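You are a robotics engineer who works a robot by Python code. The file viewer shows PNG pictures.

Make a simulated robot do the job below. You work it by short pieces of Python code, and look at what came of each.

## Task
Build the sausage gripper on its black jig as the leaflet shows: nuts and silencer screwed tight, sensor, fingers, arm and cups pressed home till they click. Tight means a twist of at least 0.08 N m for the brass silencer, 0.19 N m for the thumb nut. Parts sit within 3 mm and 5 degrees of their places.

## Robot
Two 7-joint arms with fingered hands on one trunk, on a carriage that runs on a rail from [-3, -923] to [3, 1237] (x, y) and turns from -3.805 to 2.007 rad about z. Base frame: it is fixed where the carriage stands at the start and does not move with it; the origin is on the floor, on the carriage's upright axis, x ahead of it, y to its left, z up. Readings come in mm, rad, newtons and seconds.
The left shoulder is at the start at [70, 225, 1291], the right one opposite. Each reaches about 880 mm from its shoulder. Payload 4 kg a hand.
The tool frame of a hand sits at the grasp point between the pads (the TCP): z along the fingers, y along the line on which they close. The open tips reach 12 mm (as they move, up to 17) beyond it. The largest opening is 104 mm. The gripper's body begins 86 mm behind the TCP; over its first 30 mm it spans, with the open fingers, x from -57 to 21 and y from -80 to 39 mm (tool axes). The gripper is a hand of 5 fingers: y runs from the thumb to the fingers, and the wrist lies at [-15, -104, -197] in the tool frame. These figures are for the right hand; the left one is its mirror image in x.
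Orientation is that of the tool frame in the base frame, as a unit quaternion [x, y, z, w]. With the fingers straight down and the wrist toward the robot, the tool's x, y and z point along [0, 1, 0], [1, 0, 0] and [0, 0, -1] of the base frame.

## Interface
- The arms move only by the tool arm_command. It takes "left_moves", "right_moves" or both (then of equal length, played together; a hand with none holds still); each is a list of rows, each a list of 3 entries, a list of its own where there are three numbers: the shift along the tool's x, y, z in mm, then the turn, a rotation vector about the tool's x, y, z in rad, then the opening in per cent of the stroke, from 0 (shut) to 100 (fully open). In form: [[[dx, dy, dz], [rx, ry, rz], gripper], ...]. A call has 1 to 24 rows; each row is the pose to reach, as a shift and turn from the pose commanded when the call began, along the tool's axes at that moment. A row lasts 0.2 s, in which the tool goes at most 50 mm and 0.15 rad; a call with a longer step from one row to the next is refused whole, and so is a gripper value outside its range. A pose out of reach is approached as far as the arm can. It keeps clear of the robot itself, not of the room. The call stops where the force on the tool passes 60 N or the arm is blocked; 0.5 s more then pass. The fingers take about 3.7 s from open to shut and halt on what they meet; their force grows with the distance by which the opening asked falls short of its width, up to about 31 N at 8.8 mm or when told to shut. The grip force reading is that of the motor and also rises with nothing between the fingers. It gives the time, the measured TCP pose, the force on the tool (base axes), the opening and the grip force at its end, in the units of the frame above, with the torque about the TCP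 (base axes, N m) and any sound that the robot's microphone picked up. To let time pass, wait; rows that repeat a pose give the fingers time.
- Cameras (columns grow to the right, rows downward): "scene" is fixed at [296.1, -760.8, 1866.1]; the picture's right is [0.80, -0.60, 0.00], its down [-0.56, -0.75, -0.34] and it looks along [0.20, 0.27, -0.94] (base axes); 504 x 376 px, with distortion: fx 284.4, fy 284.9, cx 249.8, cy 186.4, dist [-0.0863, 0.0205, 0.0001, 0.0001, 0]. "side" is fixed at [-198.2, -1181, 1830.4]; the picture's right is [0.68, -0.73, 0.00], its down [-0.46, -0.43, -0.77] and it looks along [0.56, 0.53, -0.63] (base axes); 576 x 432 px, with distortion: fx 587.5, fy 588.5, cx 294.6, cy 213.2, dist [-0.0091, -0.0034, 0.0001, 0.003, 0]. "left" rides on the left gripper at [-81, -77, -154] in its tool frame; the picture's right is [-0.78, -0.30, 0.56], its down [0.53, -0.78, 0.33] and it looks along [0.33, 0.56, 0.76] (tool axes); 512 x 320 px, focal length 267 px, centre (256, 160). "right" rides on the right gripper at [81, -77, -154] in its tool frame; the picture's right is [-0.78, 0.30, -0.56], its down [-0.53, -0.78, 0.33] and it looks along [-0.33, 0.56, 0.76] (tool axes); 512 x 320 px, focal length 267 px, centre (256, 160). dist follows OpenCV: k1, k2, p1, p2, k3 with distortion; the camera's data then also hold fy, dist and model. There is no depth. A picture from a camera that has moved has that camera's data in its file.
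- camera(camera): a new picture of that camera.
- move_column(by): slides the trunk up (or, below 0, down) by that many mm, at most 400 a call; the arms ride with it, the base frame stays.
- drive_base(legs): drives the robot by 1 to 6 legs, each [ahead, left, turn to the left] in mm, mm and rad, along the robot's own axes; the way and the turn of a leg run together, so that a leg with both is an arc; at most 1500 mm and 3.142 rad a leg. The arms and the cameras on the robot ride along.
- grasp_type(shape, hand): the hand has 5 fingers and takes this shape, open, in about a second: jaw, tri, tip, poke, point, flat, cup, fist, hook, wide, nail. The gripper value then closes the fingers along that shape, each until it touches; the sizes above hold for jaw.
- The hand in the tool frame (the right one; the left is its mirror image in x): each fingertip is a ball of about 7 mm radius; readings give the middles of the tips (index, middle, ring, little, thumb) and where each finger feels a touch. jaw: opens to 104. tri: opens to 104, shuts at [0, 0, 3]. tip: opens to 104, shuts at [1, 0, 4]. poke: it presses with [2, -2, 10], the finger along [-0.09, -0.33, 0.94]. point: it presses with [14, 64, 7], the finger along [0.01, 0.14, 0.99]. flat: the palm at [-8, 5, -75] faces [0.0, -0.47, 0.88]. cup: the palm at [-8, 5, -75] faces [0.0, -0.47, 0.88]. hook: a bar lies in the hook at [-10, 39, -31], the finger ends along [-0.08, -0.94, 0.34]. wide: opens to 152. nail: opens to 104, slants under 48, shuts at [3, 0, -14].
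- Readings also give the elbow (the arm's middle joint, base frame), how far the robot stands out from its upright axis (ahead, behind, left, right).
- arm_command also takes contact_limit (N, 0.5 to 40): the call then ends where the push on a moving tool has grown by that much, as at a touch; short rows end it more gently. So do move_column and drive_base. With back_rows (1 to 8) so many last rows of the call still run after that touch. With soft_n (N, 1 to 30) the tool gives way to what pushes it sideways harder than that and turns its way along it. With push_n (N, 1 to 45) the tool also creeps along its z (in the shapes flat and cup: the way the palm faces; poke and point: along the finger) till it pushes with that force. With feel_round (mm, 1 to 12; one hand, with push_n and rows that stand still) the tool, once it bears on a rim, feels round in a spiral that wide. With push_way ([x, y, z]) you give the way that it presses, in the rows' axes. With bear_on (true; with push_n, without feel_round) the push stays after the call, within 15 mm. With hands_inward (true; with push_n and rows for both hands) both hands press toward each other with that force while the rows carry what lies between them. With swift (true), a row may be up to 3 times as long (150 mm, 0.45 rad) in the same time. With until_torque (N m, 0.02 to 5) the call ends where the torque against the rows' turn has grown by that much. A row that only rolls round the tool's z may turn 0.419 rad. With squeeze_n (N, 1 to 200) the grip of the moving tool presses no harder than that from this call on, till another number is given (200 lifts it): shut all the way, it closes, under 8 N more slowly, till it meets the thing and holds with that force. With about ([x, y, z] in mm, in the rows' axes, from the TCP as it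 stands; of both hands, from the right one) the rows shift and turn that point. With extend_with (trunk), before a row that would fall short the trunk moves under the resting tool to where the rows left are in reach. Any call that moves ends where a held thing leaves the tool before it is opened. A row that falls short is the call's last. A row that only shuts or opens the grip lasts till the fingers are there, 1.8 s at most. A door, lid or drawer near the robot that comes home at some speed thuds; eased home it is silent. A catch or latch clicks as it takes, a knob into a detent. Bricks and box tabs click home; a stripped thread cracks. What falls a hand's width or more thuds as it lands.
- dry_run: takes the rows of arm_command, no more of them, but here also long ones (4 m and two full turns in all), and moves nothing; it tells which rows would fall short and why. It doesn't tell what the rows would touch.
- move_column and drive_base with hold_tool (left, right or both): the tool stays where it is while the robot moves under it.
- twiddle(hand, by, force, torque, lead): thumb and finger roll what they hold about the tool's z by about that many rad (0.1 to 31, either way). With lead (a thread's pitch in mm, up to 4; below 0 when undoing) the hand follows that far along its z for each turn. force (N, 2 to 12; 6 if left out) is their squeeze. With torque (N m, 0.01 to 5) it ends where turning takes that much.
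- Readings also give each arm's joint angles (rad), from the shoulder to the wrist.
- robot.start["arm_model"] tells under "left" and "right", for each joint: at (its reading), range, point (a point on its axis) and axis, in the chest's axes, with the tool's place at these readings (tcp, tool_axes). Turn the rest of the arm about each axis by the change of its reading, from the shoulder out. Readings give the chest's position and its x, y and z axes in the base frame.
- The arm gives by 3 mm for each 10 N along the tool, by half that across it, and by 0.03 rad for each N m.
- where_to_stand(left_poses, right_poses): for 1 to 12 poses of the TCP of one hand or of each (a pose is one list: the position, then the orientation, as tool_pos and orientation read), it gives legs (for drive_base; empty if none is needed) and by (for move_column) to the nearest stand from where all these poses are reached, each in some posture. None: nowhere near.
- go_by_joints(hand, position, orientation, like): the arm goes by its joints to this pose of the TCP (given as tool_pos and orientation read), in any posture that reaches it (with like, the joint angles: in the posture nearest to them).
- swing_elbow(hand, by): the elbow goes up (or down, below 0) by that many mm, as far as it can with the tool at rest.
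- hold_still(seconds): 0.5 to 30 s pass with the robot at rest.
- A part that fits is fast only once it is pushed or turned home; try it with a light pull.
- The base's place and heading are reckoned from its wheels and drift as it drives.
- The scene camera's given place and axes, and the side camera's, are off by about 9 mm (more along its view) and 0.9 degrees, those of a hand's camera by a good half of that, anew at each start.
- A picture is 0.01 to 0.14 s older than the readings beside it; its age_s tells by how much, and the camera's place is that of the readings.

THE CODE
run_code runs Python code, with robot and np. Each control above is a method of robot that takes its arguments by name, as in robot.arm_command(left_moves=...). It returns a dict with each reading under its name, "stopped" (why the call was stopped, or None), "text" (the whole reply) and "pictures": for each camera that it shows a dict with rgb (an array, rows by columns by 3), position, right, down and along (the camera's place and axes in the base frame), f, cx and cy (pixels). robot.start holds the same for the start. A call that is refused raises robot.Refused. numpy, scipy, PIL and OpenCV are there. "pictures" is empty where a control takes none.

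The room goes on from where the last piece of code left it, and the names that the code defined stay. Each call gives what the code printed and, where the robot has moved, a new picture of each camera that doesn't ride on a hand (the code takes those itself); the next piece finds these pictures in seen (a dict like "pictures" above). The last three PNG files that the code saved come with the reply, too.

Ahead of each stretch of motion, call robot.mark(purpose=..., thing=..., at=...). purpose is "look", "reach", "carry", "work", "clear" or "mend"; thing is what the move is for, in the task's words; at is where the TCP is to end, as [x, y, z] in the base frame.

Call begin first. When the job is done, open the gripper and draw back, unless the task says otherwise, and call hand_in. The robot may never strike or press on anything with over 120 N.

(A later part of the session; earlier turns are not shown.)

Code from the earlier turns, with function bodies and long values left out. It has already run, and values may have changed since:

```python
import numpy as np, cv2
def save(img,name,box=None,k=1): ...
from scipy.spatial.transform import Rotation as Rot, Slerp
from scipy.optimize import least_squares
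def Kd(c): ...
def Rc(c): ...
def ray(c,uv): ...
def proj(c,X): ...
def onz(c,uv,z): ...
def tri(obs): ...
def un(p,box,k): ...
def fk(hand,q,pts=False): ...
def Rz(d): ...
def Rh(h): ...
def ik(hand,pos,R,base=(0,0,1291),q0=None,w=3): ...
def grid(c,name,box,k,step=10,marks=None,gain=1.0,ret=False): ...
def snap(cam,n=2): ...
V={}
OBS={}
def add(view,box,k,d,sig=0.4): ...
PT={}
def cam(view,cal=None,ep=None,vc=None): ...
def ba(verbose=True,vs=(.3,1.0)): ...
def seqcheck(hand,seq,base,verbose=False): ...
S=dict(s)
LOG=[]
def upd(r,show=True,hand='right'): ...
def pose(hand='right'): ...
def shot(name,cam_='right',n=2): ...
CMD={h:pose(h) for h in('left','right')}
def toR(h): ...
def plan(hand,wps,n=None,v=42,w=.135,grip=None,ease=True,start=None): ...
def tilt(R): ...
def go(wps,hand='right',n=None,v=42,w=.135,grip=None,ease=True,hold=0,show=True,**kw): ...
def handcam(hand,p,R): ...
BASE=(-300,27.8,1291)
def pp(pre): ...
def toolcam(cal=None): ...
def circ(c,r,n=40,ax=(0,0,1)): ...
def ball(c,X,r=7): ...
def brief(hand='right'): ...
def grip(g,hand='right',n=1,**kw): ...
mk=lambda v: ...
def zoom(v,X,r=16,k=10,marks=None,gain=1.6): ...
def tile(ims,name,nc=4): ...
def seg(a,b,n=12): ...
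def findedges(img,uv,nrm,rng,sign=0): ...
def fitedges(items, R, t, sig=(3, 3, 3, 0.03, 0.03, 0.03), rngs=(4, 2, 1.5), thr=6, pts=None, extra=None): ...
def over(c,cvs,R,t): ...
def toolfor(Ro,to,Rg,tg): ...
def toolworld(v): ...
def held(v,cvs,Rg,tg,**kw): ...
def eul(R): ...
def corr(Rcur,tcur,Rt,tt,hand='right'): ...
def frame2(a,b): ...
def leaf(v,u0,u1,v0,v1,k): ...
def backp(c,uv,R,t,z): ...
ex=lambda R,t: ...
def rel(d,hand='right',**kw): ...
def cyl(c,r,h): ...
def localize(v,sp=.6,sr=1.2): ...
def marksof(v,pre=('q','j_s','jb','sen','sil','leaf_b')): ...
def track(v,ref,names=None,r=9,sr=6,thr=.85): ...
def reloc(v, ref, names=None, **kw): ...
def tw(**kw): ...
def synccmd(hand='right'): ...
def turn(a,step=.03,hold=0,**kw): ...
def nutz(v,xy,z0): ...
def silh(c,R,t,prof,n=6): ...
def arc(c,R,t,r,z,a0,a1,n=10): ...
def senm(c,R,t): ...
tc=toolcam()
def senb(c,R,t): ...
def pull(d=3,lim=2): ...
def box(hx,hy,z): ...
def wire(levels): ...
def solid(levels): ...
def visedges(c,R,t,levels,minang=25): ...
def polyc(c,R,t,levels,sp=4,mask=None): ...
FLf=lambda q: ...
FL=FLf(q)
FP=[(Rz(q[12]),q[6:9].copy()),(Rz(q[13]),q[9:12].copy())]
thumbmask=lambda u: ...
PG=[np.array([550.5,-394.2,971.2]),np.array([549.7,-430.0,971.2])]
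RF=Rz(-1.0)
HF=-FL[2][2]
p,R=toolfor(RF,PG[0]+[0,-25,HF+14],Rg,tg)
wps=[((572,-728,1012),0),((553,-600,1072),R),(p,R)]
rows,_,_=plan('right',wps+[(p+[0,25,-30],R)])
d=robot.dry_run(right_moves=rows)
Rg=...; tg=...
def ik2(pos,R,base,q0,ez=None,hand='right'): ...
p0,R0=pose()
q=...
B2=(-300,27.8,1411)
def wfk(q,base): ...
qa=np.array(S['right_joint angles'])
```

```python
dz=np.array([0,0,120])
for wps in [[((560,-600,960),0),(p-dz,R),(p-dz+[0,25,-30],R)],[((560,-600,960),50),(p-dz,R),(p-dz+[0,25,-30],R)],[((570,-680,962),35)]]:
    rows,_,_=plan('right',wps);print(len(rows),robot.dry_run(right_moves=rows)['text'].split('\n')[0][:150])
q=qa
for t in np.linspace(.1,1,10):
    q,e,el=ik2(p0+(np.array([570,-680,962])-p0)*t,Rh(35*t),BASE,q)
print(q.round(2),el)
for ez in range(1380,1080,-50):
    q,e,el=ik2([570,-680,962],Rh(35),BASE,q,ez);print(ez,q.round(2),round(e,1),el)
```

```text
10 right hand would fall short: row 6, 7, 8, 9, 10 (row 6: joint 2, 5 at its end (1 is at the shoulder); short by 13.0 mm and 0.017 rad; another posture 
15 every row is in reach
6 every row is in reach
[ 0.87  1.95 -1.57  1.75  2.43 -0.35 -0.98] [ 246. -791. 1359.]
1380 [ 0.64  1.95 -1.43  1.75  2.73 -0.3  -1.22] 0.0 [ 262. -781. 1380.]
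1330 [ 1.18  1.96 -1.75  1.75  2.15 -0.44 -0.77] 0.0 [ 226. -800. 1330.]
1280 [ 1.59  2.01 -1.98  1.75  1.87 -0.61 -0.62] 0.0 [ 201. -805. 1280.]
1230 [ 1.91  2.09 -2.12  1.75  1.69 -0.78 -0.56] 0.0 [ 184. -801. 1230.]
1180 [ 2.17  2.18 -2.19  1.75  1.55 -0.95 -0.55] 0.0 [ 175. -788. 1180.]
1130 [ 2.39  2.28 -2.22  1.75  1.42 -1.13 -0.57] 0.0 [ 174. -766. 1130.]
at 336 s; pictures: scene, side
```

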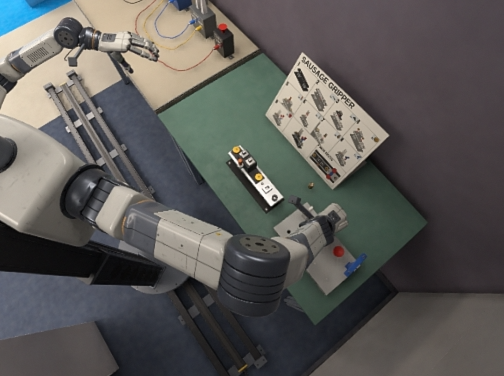

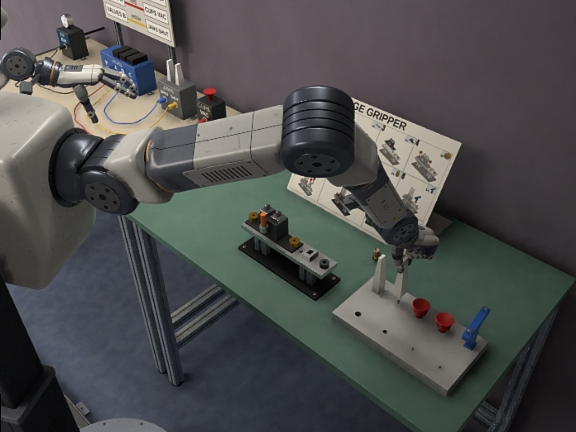

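```python
for y_ in(-600,-570,-540,-510):
    q=qa;T_=np.array([556,y_,962])
    for t in np.linspace(.1,1,10): q,e,el=ik2(p0+(T_-p0)*t,Rh(50*t),BASE,q,1414-30*t)
    out=[q.round(1).tolist()]
    for ez in range(1370,1090,-15):
        q,e,el=ik2(T_,Rh(50),BASE,q,ez)
        if ez in(1310,1265,1100): out.append(q.round(1).tolist())
    print(y_,out)
```

```text
-600 [[0.4, 1.9, -1.2, 1.9, 2.7, -0.3, -1.3], [1.3, 1.9, -1.8, 1.9, 2.0, -0.5, -0.8], [1.7, 2.0, -2.1, 1.9, 1.8, -0.7, -0.7], [2.6, 2.3, -2.3, 1.9, 1.4, -1.3, -0.7]]
-570 [[0.3, 1.9, -1.1, 1.9, 2.5, -0.2, -1.1], [1.3, 1.9, -1.8, 1.9, 1.9, -0.5, -0.6], [1.7, 1.9, -2.1, 1.9, 1.7, -0.7, -0.5], [2.6, 2.3, -2.4, 1.9, 1.3, -1.2, -0.6]]
-540 [[0.2, 1.9, -1.0, 2.0, 5.4, 0.2, -3.9], [1.2, 1.8, -1.7, 2.0, 4.8, 0.5, -3.5], [1.8, 1.9, -2.1, 2.0, 4.7, 0.6, -3.5], [2.6, 2.3, -2.5, 2.0, 4.4, 1.2, -3.6]]
-510 [[0.0, 1.9, -0.8, 2.0, 5.0, 0.2, -3.4], [1.1, 1.8, -1.6, 2.0, 4.7, 0.4, -3.3], [1.8, 1.8, -2.2, 2.0, 4.6, 0.6, -3.3], [2.7, 2.3, -2.6, 2.0, 4.4, 1.2, -3.5]]
at 336 s; pictures: none, as the robot has not moved
```

```python
z0=pose()[0][2];r=robot.move_column(by=120);upd(r,False);brief();print(S['chest position'])
for h in('left','right'): CMD[h]=(CMD[h][0]+[0,0,120],CMD[h][1])
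wps=[((560,-600,1080),50),(p,R)]
rows,_,_=plan('right',wps);d=robot.dry_run(right_moves=rows);print(d['text'].split('\n')[0])
if 'every row is in reach' in d['text']:
    go(wps);print(S['right_joint angles'],S['right_elbow'],S['chest position'])
    shot('R56');shot('side56','side')
    Rg,tg=held('R56',polyc(tc,Rg,tg,FL,mask=thumbmask),Rg,tg,sig=(1,1,.3,.05,.05,.05),thr=3,rngs=(4,3,2,1.5))
    grid(V['R56'],'a.png',(60,130,300,320),5.5,step=20,gain=1.4,marks=marksof('R56',('q','j_s','jb','n1','n2','w'))+over(tc,polyc(tc,Rg,tg,FL,mask=thumbmask),Rg,tg))
```

```text
t 337.9 pos [ 608.9 -741.  1081.3] hd 0.08 [0.24 0.24] F [0.6, -0.6, -0.4] M [0.0, 0.0, 0.0] open 13.9 gf 13.9 stop  {'touch': [[0.4, 7.8, 3.7], None, None, None, [-0.2, -9.7, 2.8]]}
[0.3, -299.4, 1410.7]
every row is in reach
t 341.6 pos [ 552.8 -419.8 1075.5] hd -2.27 [0.5  0.48] F [0.1, 0.6, 0.0] M [-0.02, 0.01, 0.02] open 12.7 gf 13.5 stop  {'touch': [[1.4, 8.8, 3.9], None, None, None, [1.3, -10.1, 3.2]]}
[0.908, 1.403, -1.372, 2.267, 0.52, -1.264, 1.635] [378.1, -730.8, 1366.1] [-0.1, -299.1, 1410.7]
fit n 80 mad 0.12 t [  1.11  -0.18 -15.06] drot deg [2.14 0.36 2.53] sd [0.21 0.2  0.28] [0.14 0.14 0.41]
at 342 s; pictures: scene, side, a.png
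```

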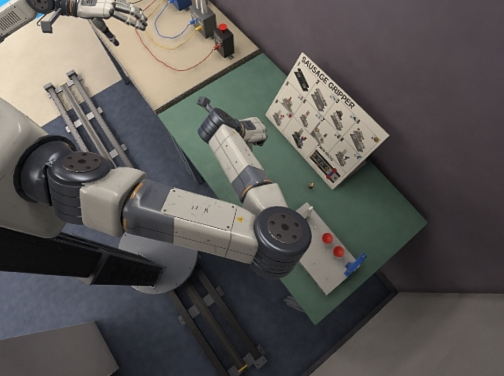

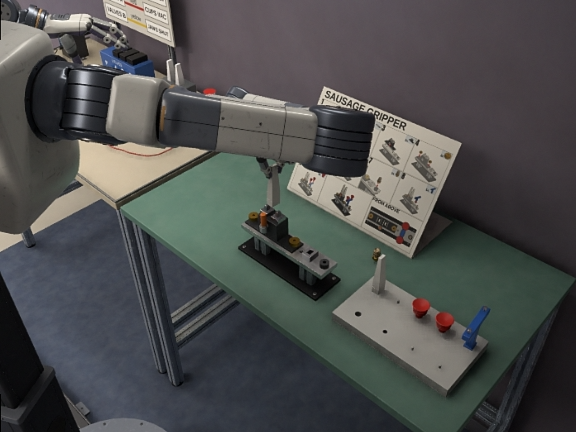

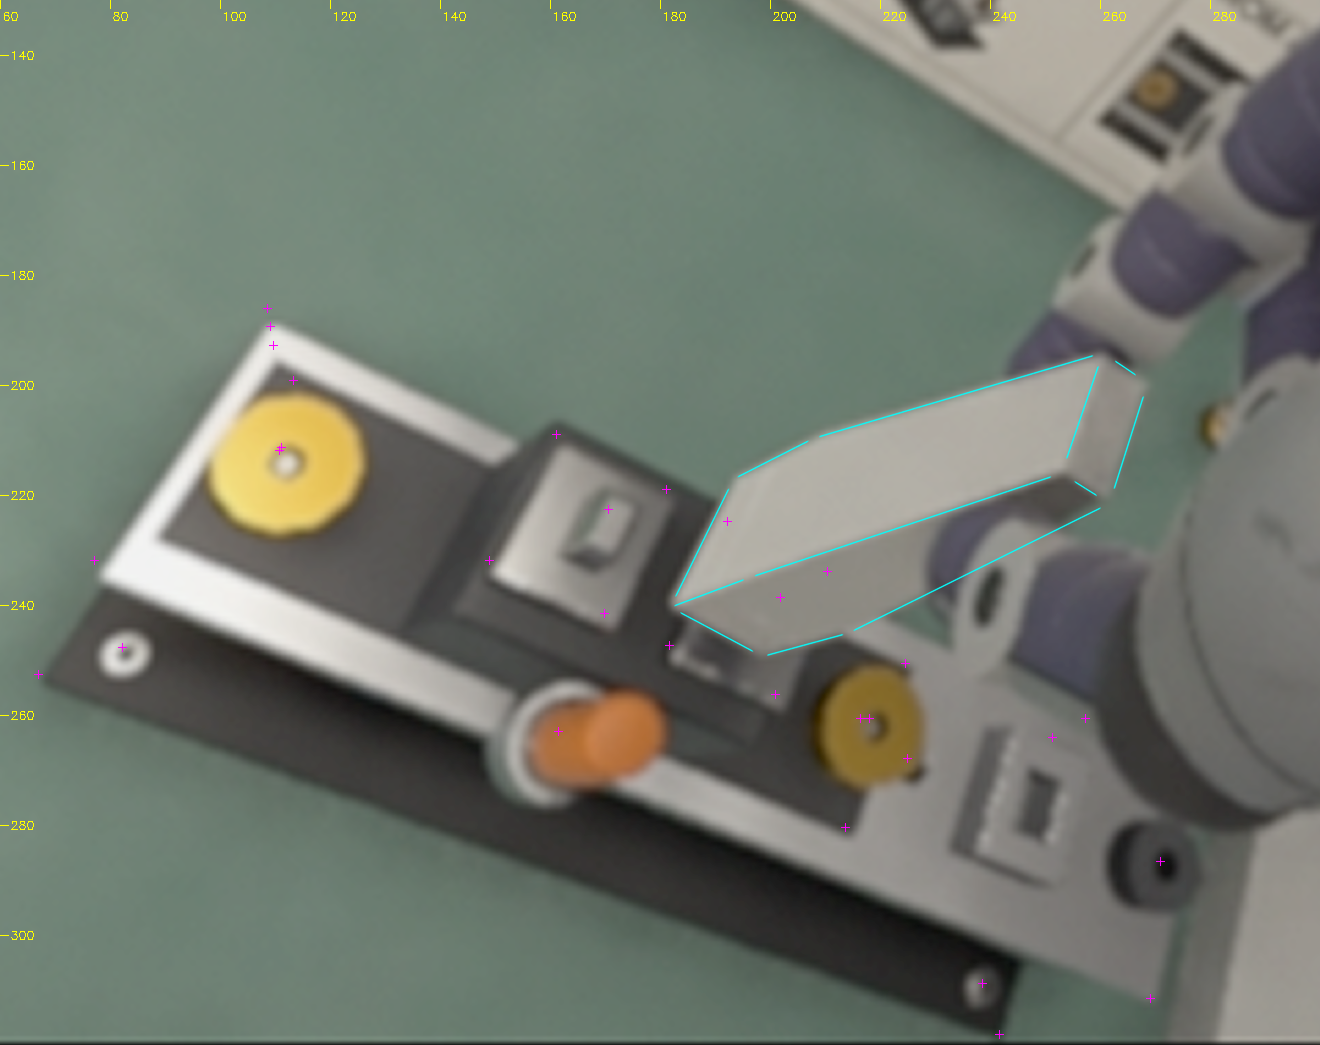

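```python
add('R56',(60,130),5.5,{'q_fl':(273,320),'q_fr':(98,576),'jb_nl':(39,681,.7),'j_s_nl':(126,653),'n1_top':(287,463),'n2_top':(875,726),'q_boss':(1166,866),'j_s_nr':(986,986,.7),'q_br':(1156,1004,.7),'q_m2':(851,836,.7),'w1_fo':(563,444,.7),'w1_no':(492,572,.7),'w1_ni':(611,630,.7),'w1_fi':(674,500,.7),'q_pg1':(614,522,.7),'sn_top':(626,735),'q_m3':(276,361,.6),'q_m4':(159,539,.6)},.45)
PT['sn_top']=np.array([520.1,-411.7,970.3]);print(localize('R56',.8))
pw,Rw=toolworld('R56');print(pw,CMD['right'][0])
Rg,tg=held('R56',polyc(tc,Rg,tg,FL,mask=thumbmask),Rg,tg,sig=(1,1,1.5,.05,.05,.05),thr=3,rngs=(2,1.5))
Ro,to=Rw@Rg,pw+Rw@tg;print('foot',to+Ro@[0,0,-HF],eul(Ro))
cs=cam('side56');R2,t2=fitedges([(cam('R56'),polyc(tc,Rg,tg,FL,mask=thumbmask)),(cs,polyc(cs,Ro,to,FL,mask=lambda u:u[:,1]>180))],Ro,to,sig=(2,2,2,.05,.05,.05),thr=4,rngs=(1.5,1.5))
print('foot',t2+R2@[0,0,-HF],eul(R2),S['right_fingertips'])
print([onz(cam('R56'),OBS['R56'][n][:2],PT[n][2]).round(1) for n in('w1_fo','w1_no','w1_ni','w1_fi','q_pg1')])
grid(V['side56'],'a.png',(245,160,300,235),9,marks=over(cs,polyc(cs,Ro,to,FL),Ro,to)+marksof('side56',('sn','n1')),gain=1.2)
```

```text
[ 1.209  1.614  0.025  0.917 -0.706 -0.674]
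[ 553.741 -417.381 1075.312] [ 551.909 -419.966 1074.601]
fit n 85 mad 0.12 t [  0.87   0.12 -14.56] drot deg [ 0.11  0.06 -0.03] sd [0.4  0.41 0.74] [0.17 0.18 0.42]
foot [ 549.668 -415.367  985.502] [-3.3   2.39  0.71]
fit n 139 mad 0.10 t [ 554.44 -417.09 1089.09] drot deg [0.04 0.03 0.19] sd [0.2  0.22 0.36] [0.16 0.14 0.38]
foot [ 550.024 -415.74   984.715] [-3.11  2.42  0.74] [[1.4, 13.4, 4.6], [-7.8, -2.8, -58.7], [-25.2, -3.4, -66.2], [-36.7, -6.0, -70.3], [1.1, -15.0, 1.9]]
[array([ 563.1, -383.1,  956.4]), array([ 538. , -382.3,  956.3]), array([ 537.2, -405.7,  956.2]), array([ 562.8, -406.3,  956.2]), array([ 550.6, -394.6,  971.2])]
at 342 s; pictures: a.png
```

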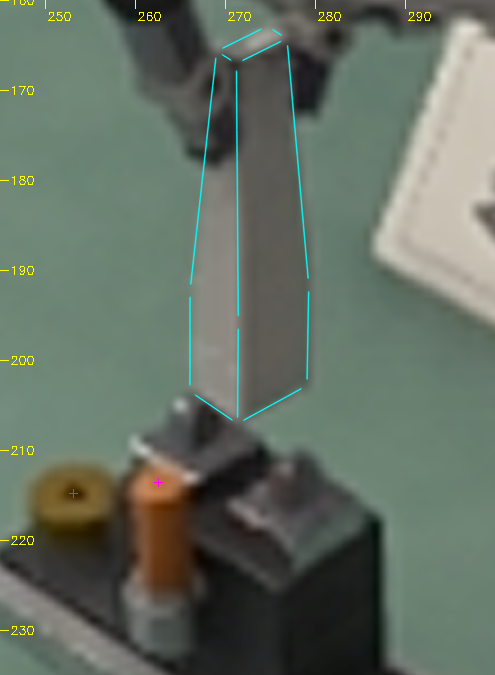

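```python
PG[0]=np.array([550.45,-394.35,971.2])
foot=(to+Ro@[0,0,-HF]+t2+R2@[0,0,-HF])/2
p,R=corr(R2,foot,RF,PG[0]+[0,0,3])
go([(p,R)],n=5)
def fingerstate(v,ref):
    global Rg,tg,pw,Rw,Ro,to,foot
    shot(v);pw,Rw=reloc(v,ref,r=8)
    Rg,tg=held(v,polyc(tc,Rg,tg,FL,mask=thumbmask),Rg,tg,sig=(1,1,.4,.05,.05,.05),thr=3,rngs=(3,2,1.5))
    Ro,to=Rw@Rg,pw+Rw@tg;foot=to+Ro@[0,0,-HF];print('foot',foot,eul(Ro))
fingerstate('R57','R56');print('peg',PG[0])
```

```text
t 342.9 pos [ 548.8 -397.4 1064.8] hd -0.32 [-0.09 -1.7 ] F [-0.2, -0.2, 0.1] M [0.01, 0.02, -0.06] open 13.1 gf 14.0 stop  {'touch': [[0.5, 8.4, 3.7], None, None, None, [0.0, -8.7, 3.3]]}
reloc [ 1.06  0.73  0.15  1.34 -1.03  1.15] {'q_fl': 0.2, 'q_fr': 0.1, 'jb_nl': 0.2, 'j_s_nl': 0.1, 'n1_top': 0.1, 'q_boss': 0.2, 'q_m2': 0.3, 'w1_no': 0.4, 'q_m3': 0.2}
fit n 86 mad 0.14 t [  0.59   0.58 -14.61] drot deg [ 1.11 -0.13 -1.19] sd [0.24 0.24 0.36] [0.16 0.15 0.4 ]
foot [ 547.938 -395.444  975.194] [-0.09  1.13 -0.22]
peg [ 550.45 -394.35  971.2 ]
at 343 s; pictures: scene, side
```

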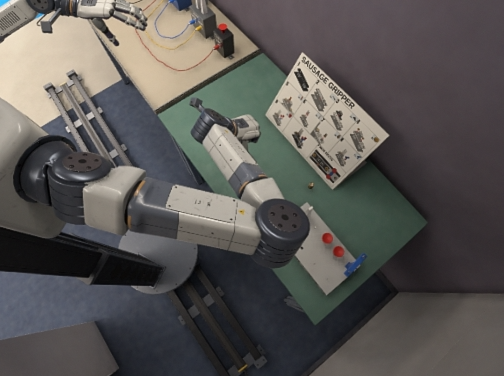

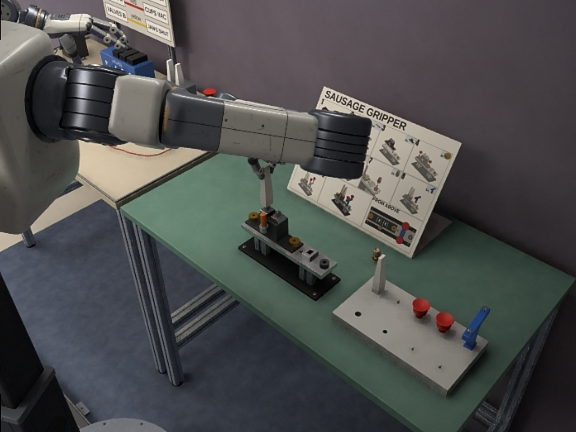

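```python
p,R=corr(Ro,foot,RF,PG[0]+[0,0,.8])
go([(p,R)],n=2)
fingerstate('R58','R56');print('peg',PG[0],S['right_fingertips'])
```

```text
t 343.6 pos [ 549.7 -395.9 1061.4] hd -1.06 [-0.03 -3.24] F [0.3, 0.2, -0.3] M [-0.03, -0.01, -0.02] open 13.1 gf 14.1 stop  {'touch': [[1.1, 8.2, 4.2], None, None, None, [-0.3, -8.9, 2.9]]}
reloc [ 0.25  0.01 -0.44  0.15  0.1   1.67] {'q_fl': 0.3, 'q_fr': 0.0, 'jb_nl': 0.2, 'j_s_nl': 0.1, 'n1_top': 0.1, 'n2_top': 0.2, 'q_boss': 0.4, 'q_m2': 0.5, 'w1_no': 0.2, 'q_m3': 0.2}
fit n 85 mad 0.15 t [  0.61   0.57 -14.65] drot deg [ 0.03 -0.04  0.04] sd [0.24 0.24 0.36] [0.15 0.15 0.41]
foot [ 551.02  -394.898  972.193] [-0.96 -0.18  0.02]
peg [ 550.45 -394.35  971.2 ] [[1.4, 13.4, 4.6], [-7.8, -2.8, -58.7], [-25.2, -3.4, -66.2], [-36.7, -6.0, -70.3], [-1.0, -13.7, 2.4]]
at 344 s; pictures: scene, side
```

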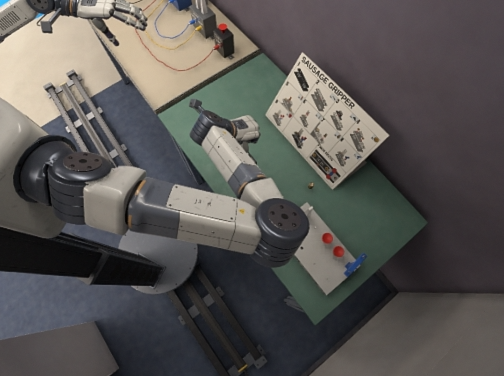

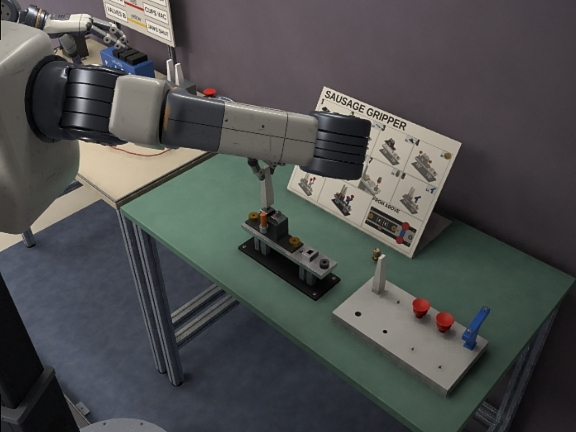

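```python
robot.mark(purpose='work',thing='first finger',at=[549.7,-395.5,1045])
p0,R0=CMD['right']
go([(p0+[-.4,.4,-1.5],R0),(p0+[-.4,.4,-21],R0)],v=1.6,ease=False,contact_limit=4)
fingerstate('R59','R56')
```

```text
t 346.8 pos [ 548.3 -396.9 1047.4] hd -1.3 [-0.03 -3.08] F [-0.6, -1.9, 0.3] M [-0.04, 0.01, -0.07] open 13.8 gf 14.3 stop stopped in row 13 (right hand): the force on the tool changed by as much as was asked {'touch': [[3.6, 8.5, 4.6], None, None, None, [1.1, -9.8, 2.6]], 'heard': 'snap'}
reloc [-0.04  0.68 -1.18  1.04 -0.14  0.48] {'q_fl': 0.3, 'q_fr': 0.1, 'jb_nl': 0.2, 'j_s_nl': 0.1, 'n1_top': 0.2, 'q_boss': 0.1, 'q_m2': 0.4, 'w1_no': 0.8, 'q_m3': 0.3}
fit n 84 mad 0.19 t [  1.67   0.59 -14.63] drot deg [ 0.36 -0.04 -0.38] sd [0.24 0.24 0.37] [0.17 0.16 0.43]
foot [ 549.769 -394.209  957.663] [-0.59  0.21 -0.09]
at 347 s; pictures: scene, side
```

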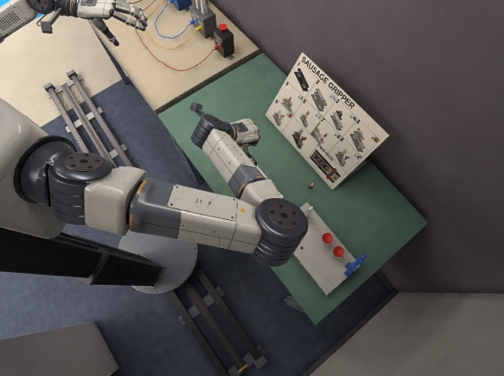

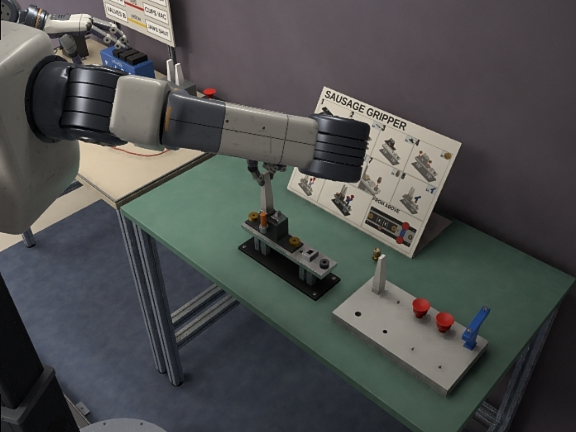

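```python
pull(3,2.5)
fingerstate('R60','R56')
wps=[(CMD['right'][0]+[0,-2,36],-1),((562,-480,1080),0),((604,-665,1020),0),((609.3,-683.4,970),0)]
rows,_,_=plan('right',wps+[((609.3,-683.4,930),0)]);print(robot.dry_run(right_moves=rows)['text'].split('\n')[0])
```

```text
t 348.4 pos [ 548.5 -396.8 1047.5] hd -1.38 [-0.2  -3.08] F [-1.2, -1.9, -0.2] M [0.01, -0.01, -0.04] open 13.7 gf 13.5 stop stopped in row 6 (right hand): the force on the tool changed by as much as was asked {'touch': [[3.1, 8.8, 4.5], None, None, None, [2.0, -9.9, 3.0]]}
rose 0.1
reloc [ 0.53  0.64  0.68  1.06 -1.36 -1.42] {'q_fl': 0.1, 'q_fr': 0.3, 'jb_nl': 0.8, 'j_s_nl': 0.8, 'n1_top': 0.4, 'n2_top': 0.5, 'q_boss': 0.4, 'q_m2': 0.1, 'w1_no': 0.5, 'q_m3': 0.4}
fit n 86 mad 0.15 t [  1.86   0.37 -14.66] drot deg [-0.08  0.5  -0.46] sd [0.24 0.23 0.36] [0.15 0.15 0.41]
foot [ 549.853 -394.174  956.977] [-0.39  0.15  0.24]
every row is in reach
at 348 s; pictures: scene, side
```

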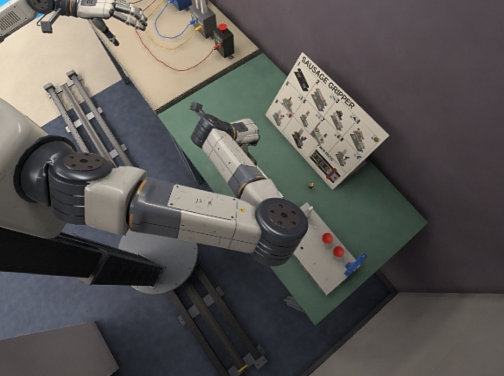

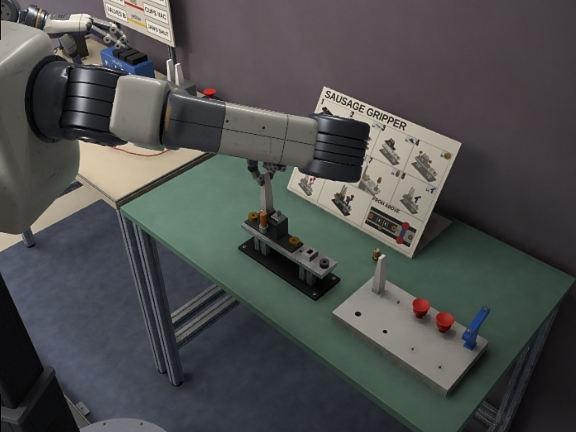

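```python
rows,_,_=plan('right',wps+[((609.3,-683.4,930),0),((609,-683,965),0),((560,-560,1070),0),((550,-430,1075),0),((550,-430,1045),0)],n=24);d=robot.dry_run(right_moves=rows);print(d['text'].split('\n')[0])
robot.mark(purpose='clear',thing='first finger',at=[549,-399,1083])
grip(30)
robot.mark(purpose='reach',thing='second finger',at=[609.3,-683.4,933])
go(wps);print(S['right_joint angles'],S['right_elbow'])
shot('R61');pw,Rw=reloc('R61','R52',['t_fl','jb_fr','leaf_br','f1_top','t_h1'])
c=cam('R61');R_,X=fitedges([(c,polyc(c,*FP[0],FL))],*FP[0],sig=(2,2,.01,1e-4,1e-4,1e-4),thr=3,rngs=(3,2,1.5));print(pw,Rw.T@(X-pw))
grid(V['R61'],'a.png',(0,60,340,320),3,step=20,gain=1.2,marks=over(c,polyc(c,R_,X,FL),R_,X)+marksof('R61',('q_b','j_s','jb','t_','leaf','sil')))
```

```text
every row is in reach
t 349.8 pos [ 549.1 -396.2 1047.6] hd -1.13 [-0.11 -3.16] F [0.9, 0.1, -0.4] M [0.01, -0.01, -0.01] open 29.6 gf 0.0 stop  {'mean force': [-0.11, -0.92, -0.19]}
tips [[-0.4, 22.5, 4.2], [-8.2, -4.2, -47.5], [-24.4, -7.1, -57.6], [-37.4, -8.1, -63.6], [-0.1, -24.1, 2.9]]
t 352.5 pos [ 608.5 -681.7  969.3] hd 0.24 [-0.    0.16] F [0.8, 0.4, -0.1] M [0.0, -0.02, 0.03] open 29.6 gf 0.1 stop  {}
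[0.737, 1.655, -1.637, 1.642, 0.291, -0.283, 1.658] [320.7, -771.5, 1413.2]
reloc [-0.47 -0.13 -0.01 -0.15  0.53  0.59] {'t_fl': 1.1, 'jb_fr': 0.6, 'leaf_br': 1.1}
fit n 97 mad 0.11 t [ 608.68 -683.36  947.49] drot deg [ 0. -0. -0.] sd [0.11 0.13 0.01] [0.01 0.01 0.01]
[ 610.758 -680.503  968.988] [-2.855 -2.049 21.497]
at 352 s; pictures: scene, side, a.png
```

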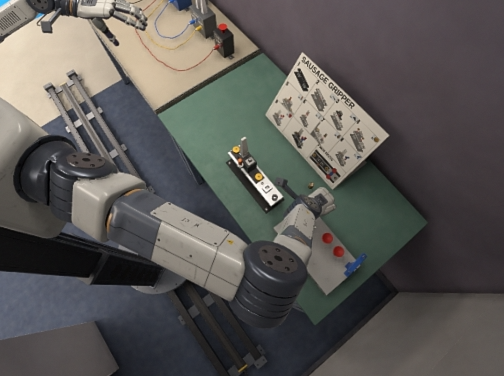

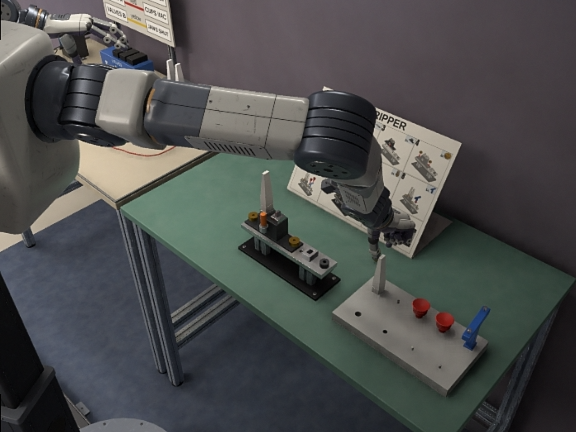

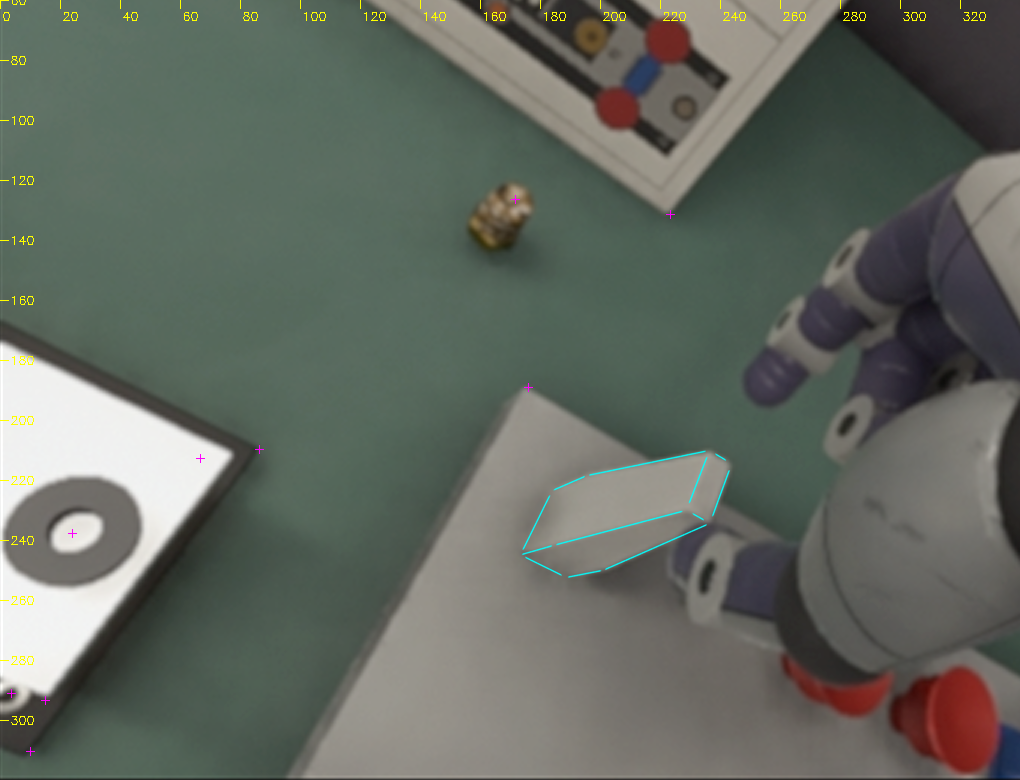

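```python
add('R61',(0,60),3,{'t_fl':(525,384),'jb_fr':(260,447,.6),'leaf_br':(669,214),'q_boss':(75,531),'q_bl':(235,453)},.5);print(localize('R61'))
pw,Rw=toolworld('R61');c=cam('R61');R_,X=fitedges([(c,polyc(c,*FP[0],FL))],*FP[0],sig=(2,2,.01,1e-4,1e-4,1e-4),thr=3,rngs=(3,2,1.5))
d=X-pw-Rw@[.6,-.9,0];d[2]=X[2]-14.5-pw[2]
rel(d,v=8)
shot('R62');pw,Rw=reloc('R62','R61');c=cam('R62');R_,X=fitedges([(c,polyc(c,*FP[0],FL))],*FP[0],sig=(2,2,.01,1e-4,1e-4,1e-4),thr=3,rngs=(3,2,1.5))
Rg,tg=Rw.T@R_,Rw.T@(X-pw);print(tg,S['right_joint angles'])
if abs(tg[0]-.6)<1.2 and abs(tg[1]+1)<2:
    grip(0,squeeze_n=14)
    robot.mark(purpose='carry',thing='second finger',at=[549.7,-430,1046])
    rel([0,0,28],v=7,contact_limit=8)
    shot('R63');Rg,tg=held('R63',polyc(tc,Rg,tg,FL,mask=thumbmask),Rg,tg,sig=(1,1,.3,.05,.05,.05),thr=3,rngs=(4,3,2,1.5))
    p,R=toolfor(RF,PG[1]+[0,-24,HF+14],Rg,tg);wps=[((565,-580,1055),R),(p,R)]
    rows,_,_=plan('right',wps+[(p+[0,24,-30],R)]);print(robot.dry_run(right_moves=rows)['text'].split('\n')[0])
```

```text
[-0.83  -0.091  0.302 -0.346  0.542 -0.232]
fit n 97 mad 0.12 t [ 608.37 -683.55  947.49] drot deg [ 0. -0. -0.] sd [0.11 0.13 0.01] [0.01 0.01 0.01]
t 354.1 pos [ 608.4 -686.8  933.8] hd 0.24 [-0.08  0.08] F [-0.2, -0.6, -0.1] M [-0.01, 0.03, 0.0] open 29.6 gf 0.1 stop  {}
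reloc [-0.59  0.67  0.28  0.14  0.26 -0.22] {'t_fl': 0.2, 'jb_fr': 0.2, 'leaf_br': 0.2, 'q_boss': 0.2}
fit n 93 mad 0.14 t [ 608.44 -683.33  947.49] drot deg [ 0. -0.  0.] sd [0.12 0.12 0.01] [0.01 0.01 0.01]
[  0.335  -0.399 -13.905] [0.735, 1.574, -1.712, 1.555, 0.026, -0.264, 1.939]
t 355.6 pos [ 608.2 -686.7  933.6] hd 0.24 [-0.08  0.08] F [-0.2, 0.9, -0.6] M [-0.05, -0.01, -0.01] open 12.3 gf 13.8 stop  {'mean force': [-0.09, 0.0, 0.34], 'touch': [[3.1, 9.8, 4.0], None, None, None, [0.8, -8.7, 3.0]]}
tips [[2.5, 12.6, 3.2], [-9.5, -3.9, -53.1], [-24.7, -7.4, -60.8], [-36.3, -7.2, -66.6], [0.1, -14.0, 1.7]]
t 357.4 pos [ 609.  -686.3  962.5] hd 0.24 [-0.08  0.08] F [0.1, -0.5, -0.7] M [-0.01, -0.02, 0.0] open 11.7 gf 13.9 stop  {'touch': [[2.2, 8.8, 4.2], None, None, None, [2.3, -8.8, 2.6]]}
fit n 82 mad 0.10 t [  0.32   0.58 -14.01] drot deg [ 0.77  1.57 -0.08] sd [0.21 0.2  0.28] [0.14 0.14 0.43]
every row is in reach
at 357 s; pictures: scene, side
```

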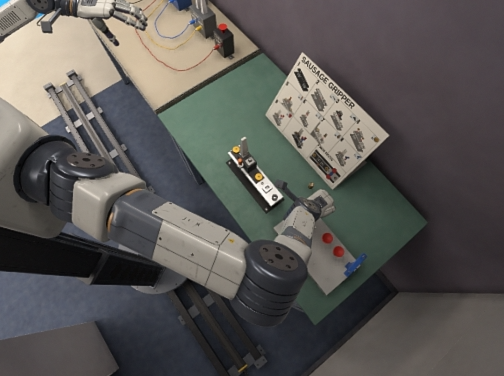

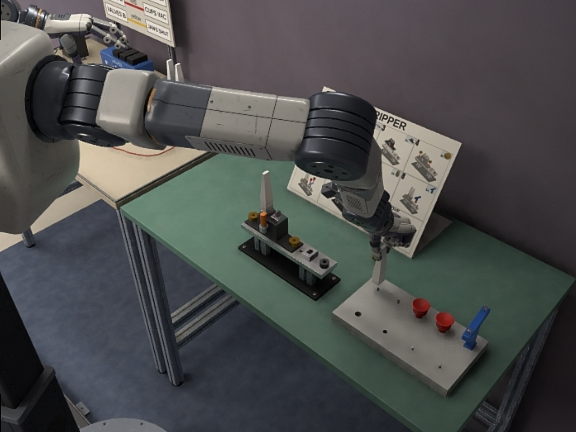

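```python
go(wps,v=36);print(S['right_joint angles'],S['right_elbow'])
fingerstate('R64','R56')
grid(V['R64'],'a.png',(20,130,300,320),4.6,step=20,gain=1.4,marks=marksof('R64',('q','j_s','jb','n1','n2','w','sn'))+over(tc,polyc(tc,Rg,tg,FL,mask=thumbmask),Rg,tg))
```

```text
t 359.6 pos [ 549.7 -452.7 1077.8] hd -0.97 [-1.3  -0.48] F [-0.7, 0.7, -0.5] M [-0.04, 0.02, -0.01] open 11.7 gf 14.2 stop  {'touch': [[1.5, 9.3, 4.0], None, None, None, [1.8, -8.6, 2.6]]}
[0.878, 1.504, -1.384, 2.29, 0.489, -1.189, 1.602] [352.4, -746.4, 1386.5]
reloc [-0.05 -0.85 -0.36  0.48  0.67 -2.45] {'q_fl': 0.5, 'q_fr': 0.2, 'jb_nl': 0.4, 'j_s_nl': 0.7, 'n1_top': 0.4, 'q_boss': 0.3, 'j_s_nr': 0.7, 'q_br': 1.2, 'q_m2': 0.3, 'w1_no': 0.5, 'w1_ni': 0.2, 'q_m3': 0.2}
fit n 86 mad 0.14 t [  0.3    0.64 -13.95] drot deg [0.07 0.24 0.24] sd [0.24 0.23 0.36] [0.14 0.16 0.43]
foot [ 551.601 -450.592  985.002] [-1.09  0.15  0.45]
at 360 s; pictures: scene, side, a.png
```

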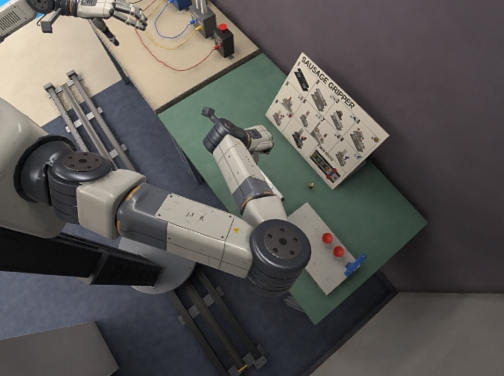

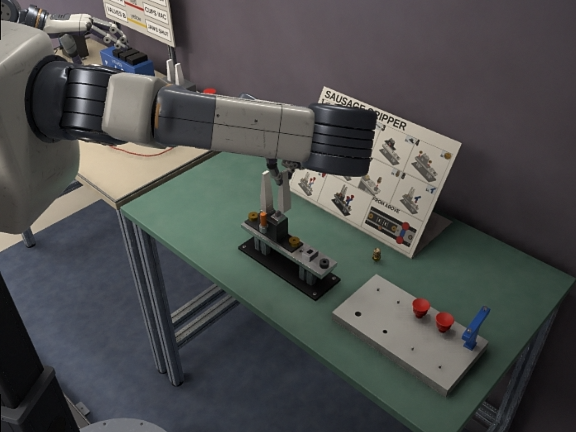

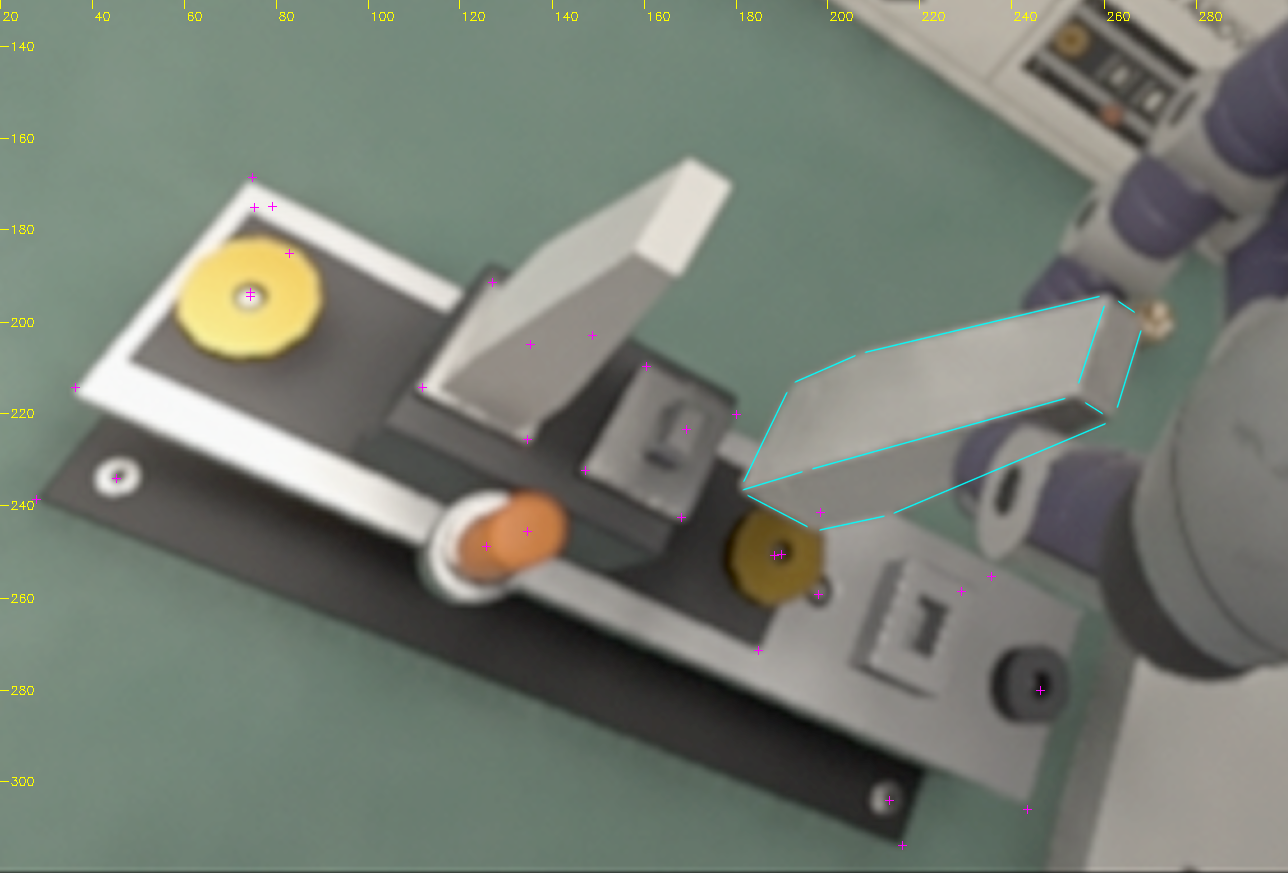

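```python
PG[1]=np.array([549.5,-429.9,971.2]);RF=Rz(-.7)
p,R=corr(Ro,foot,RF,PG[1]+[0,0,1.5]);p0=CMD['right'][0]
go([(p0+(p-p0)*[.8,.8,.4],R),(p,R)],n=5)
fingerstate('R65','R56');print('peg',PG[1])
```

```text
t 361.0 pos [ 548.  -433.2 1063.8] hd -1.12 [-1.71 -0.87] F [0.2, 0.0, -0.5] M [0.07, 0.0, 0.02] open 11.7 gf 13.8 stop  {'touch': [[1.6, 8.5, 4.1], None, None, None, [2.4, -9.1, 2.8]]}
reloc [ 0.46 -0.08  0.21  1.29 -0.47 -2.47] {'q_fl': 0.2, 'q_fr': 0.3, 'jb_nl': 0.5, 'j_s_nl': 0.7, 'n1_top': 0.4, 'n2_top': 0.1, 'q_boss': 0.0, 'j_s_nr': 0.5, 'q_br': 0.5, 'q_m2': 0.1, 'w1_no': 0.2, 'q_m3': 0.2}
fit n 83 mad 0.16 t [  0.25   0.62 -13.97] drot deg [ 0.04 -0.03  0.49] sd [0.23 0.23 0.36] [0.15 0.16 0.53]
foot [ 549.916 -430.276  972.79 ] [-1.65 -0.27  0.23]
peg [ 549.5 -429.9  971.2]
at 361 s; pictures: scene, side
```

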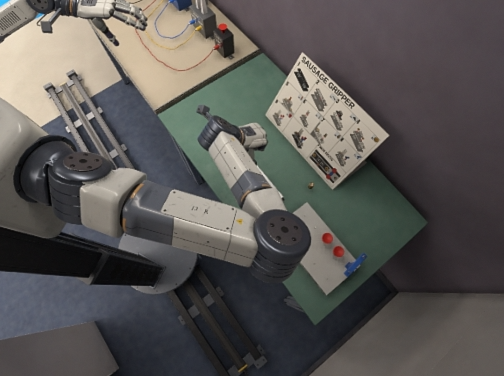

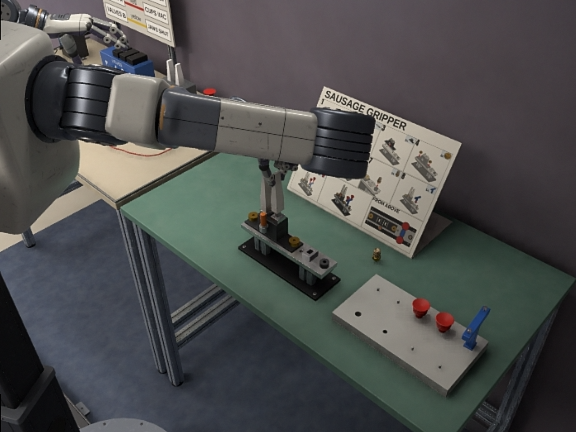

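```python
robot.mark(purpose='work',thing='second finger',at=[548,-432.7,1047])
p0,R0=CMD['right']
go([(p0+[-.2,.6,-1.5],R0),(p0+[-.2,.7,-22],R0)],v=1.6,ease=False,contact_limit=4);hd=LOG[-1].get('heard')
fingerstate('R66','R56')
if hd: pull(3,2.5);fingerstate('R67','R56')
sp=PT['sil_top']
tile([zoom(v,sp-[0,0,17],r=rr,k=320/(2*rr)+1e-6,gain=1.3) for v,rr in[('R30',22),('R52',20),('R61',20),('R21',20),('R12',18),('R1',14),('side56',11),('R20',18)]],'a.png',4)
```

```text
t 364.3 pos [ 548.3 -431.7 1046.7] hd -1.12 [-1.71 -0.87] F [1.2, -1.3, -0.5] M [0.02, 0.0, -0.01] open 11.6 gf 13.7 stop stopped in row 14 (right hand): the force on the tool changed by as much as was asked {'touch': [[0.6, 8.4, 4.4], None, None, None, [1.1, -8.5, 3.0]], 'heard': 'snap'}
reloc [ 0.51 -0.52  0.23  0.41 -0.52 -1.46] {'q_fl': 0.3, 'q_fr': 0.1, 'jb_nl': 0.7, 'j_s_nl': 0.9, 'n1_top': 0.2, 'n2_top': 0.3, 'q_boss': 0.1, 'q_m2': 0.1, 'w1_no': 0.4, 'q_m3': 0.3}
fit n 81 mad 0.29 t [ -0.17   0.72 -13.97] drot deg [1.19 1.83 0.65] sd [0.24 0.24 0.37] [0.18 0.18 0.57]
foot [ 547.732 -427.047  956.448] [-2.28  0.99  2.  ]
t 365.8 pos [ 548.6 -432.2 1046.9] hd -1.12 [-1.71 -0.87] F [0.6, -1.0, -0.6] M [0.01, -0.03, -0.01] open 11.6 gf 13.9 stop stopped in row 5 (right hand): the force on the tool changed by as much as was asked {'touch': [[1.6, 8.6, 2.9], None, None, None, [0.6, -9.0, 2.3]]}
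rose 0.2
reloc [ 0.52 -0.55  0.09  0.5  -0.47 -1.66] {'q_fl': 0.4, 'q_fr': 0.1, 'jb_nl': 0.7, 'j_s_nl': 0.8, 'n1_top': 0.3, 'n2_top': 0.3, 'q_boss': 0.2, 'q_m2': 0.0, 'w1_no': 0.4, 'q_m3': 0.3}
fit n 81 mad 0.32 t [ -0.18   0.77 -13.98] drot deg [ 0.11  0.21 -0.01] sd [0.24 0.24 0.37] [0.19 0.18 0.54]
foot [ 547.991 -427.097  956.537] [-2.29  1.07  2.25]
at 366 s; pictures: scene, side, a.png
```

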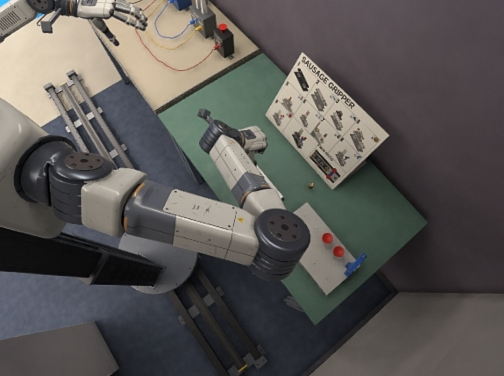

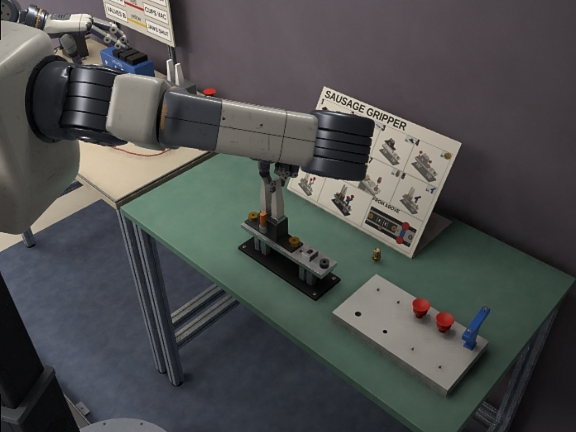

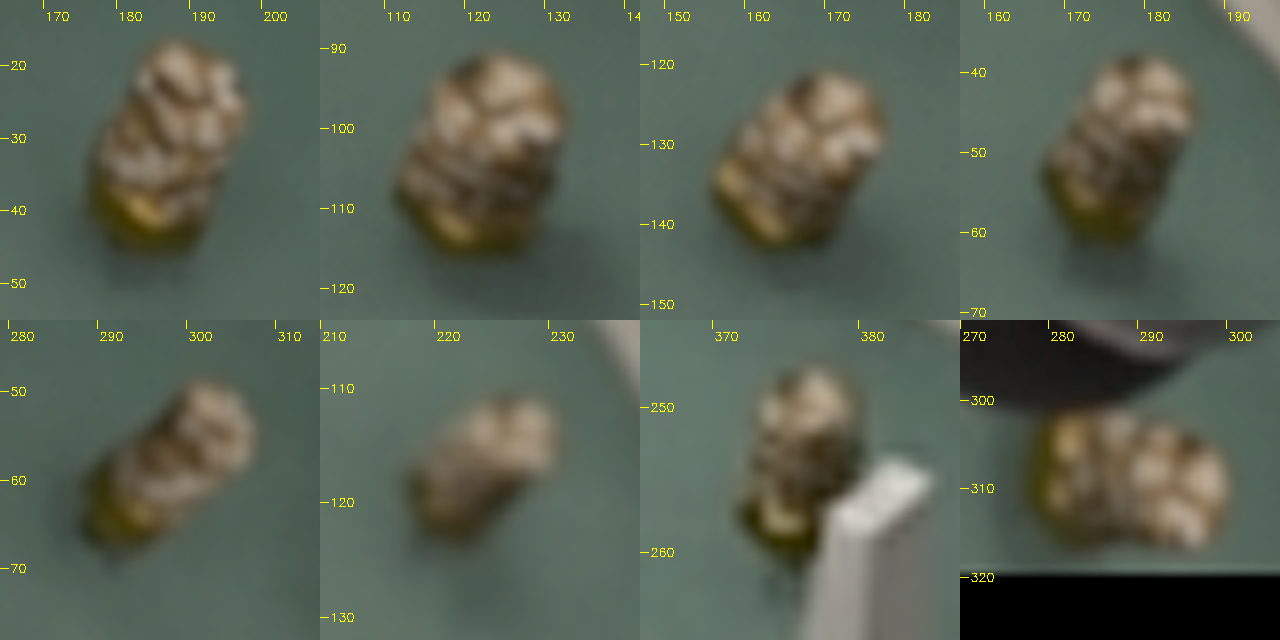

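```python
robot.mark(purpose='clear',thing='second finger',at=[549,-436,1082])
grip(30)
robot.mark(purpose='reach',thing='brass silencer',at=[705.7,-608.3,848])
p0,R0=CMD['right']
go([(p0+[0,-4,33],0),((575,-500,1085),20),((670,-590,1060),50)]);print(S['right_joint angles'],S['right_elbow'])
shot('R68')
r=robot.move_column(by=-120);upd(r,False);brief()
for h in('left','right'): CMD[h]=(CMD[h][0]-[0,0,120],CMD[h][1])
go([((705.7,-608.3,878),50)],v=25);print(S['right_joint angles'],S['right_elbow'])
shot('R69');shot('L69','left');shot('side69','side')
grid(V['R69'],'a.png',(0,0,400,320),3.2,step=20,gain=1.3,marks=marksof('R69',('q','j_s','jb','n2','sil','leaf','t_')))
c=cam('R68');grid(V['R68'],'b.png',(0,0,300,240),3,step=20,gain=1.3,marks=sum([over(c,polyc(c,RF,g+[0,0,HF-14.6],FL),RF,g+[0,0,HF-14.6]) for g in PG],[]))
```

```text
t 367.2 pos [ 547.8 -431.5 1047.2] hd -0.96 [-1.63 -0.8 ] F [0.4, -0.7, 0.0] M [0.05, -0.03, 0.0] open 32.1 gf 0.1 stop  {'mean force': [0.41, -0.5, 0.09]}
tips [[0.1, 23.0, 4.1], [-9.1, -3.8, -48.0], [-25.0, -5.9, -56.5], [-36.7, -5.7, -62.7], [-0.1, -24.6, 3.0]]
t 369.4 pos [ 669.6 -592.3 1061.1] hd 49.87 [0.05 0.47] F [-0.7, 0.5, 0.3] M [0.01, -0.02, -0.04] open 32.1 gf 0.2 stop  {}
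[0.778, 1.576, -1.258, 1.449, 2.213, -0.602, -0.925] [339.6, -758.1, 1403.4]
t 371.5 pos [ 668.6 -590.4  941.5] hd 50.01 [0.12 0.32] F [-0.1, 0.0, 0.8] M [-0.03, 0.01, 0.0] open 32.1 gf 0.0 stop  {}
t 372.7 pos [ 704.1 -609.2  878.4] hd 50.02 [0.05 0.47] F [-0.2, -0.4, -0.3] M [0.01, 0.01, -0.03] open 32.1 gf 0.0 stop  {}
[0.74, 1.382, -1.267, 1.129, 2.367, -0.646, -1.169] [373.0, -731.7, 1239.7]
at 373 s; pictures: scene, side, a.png, b.png
```

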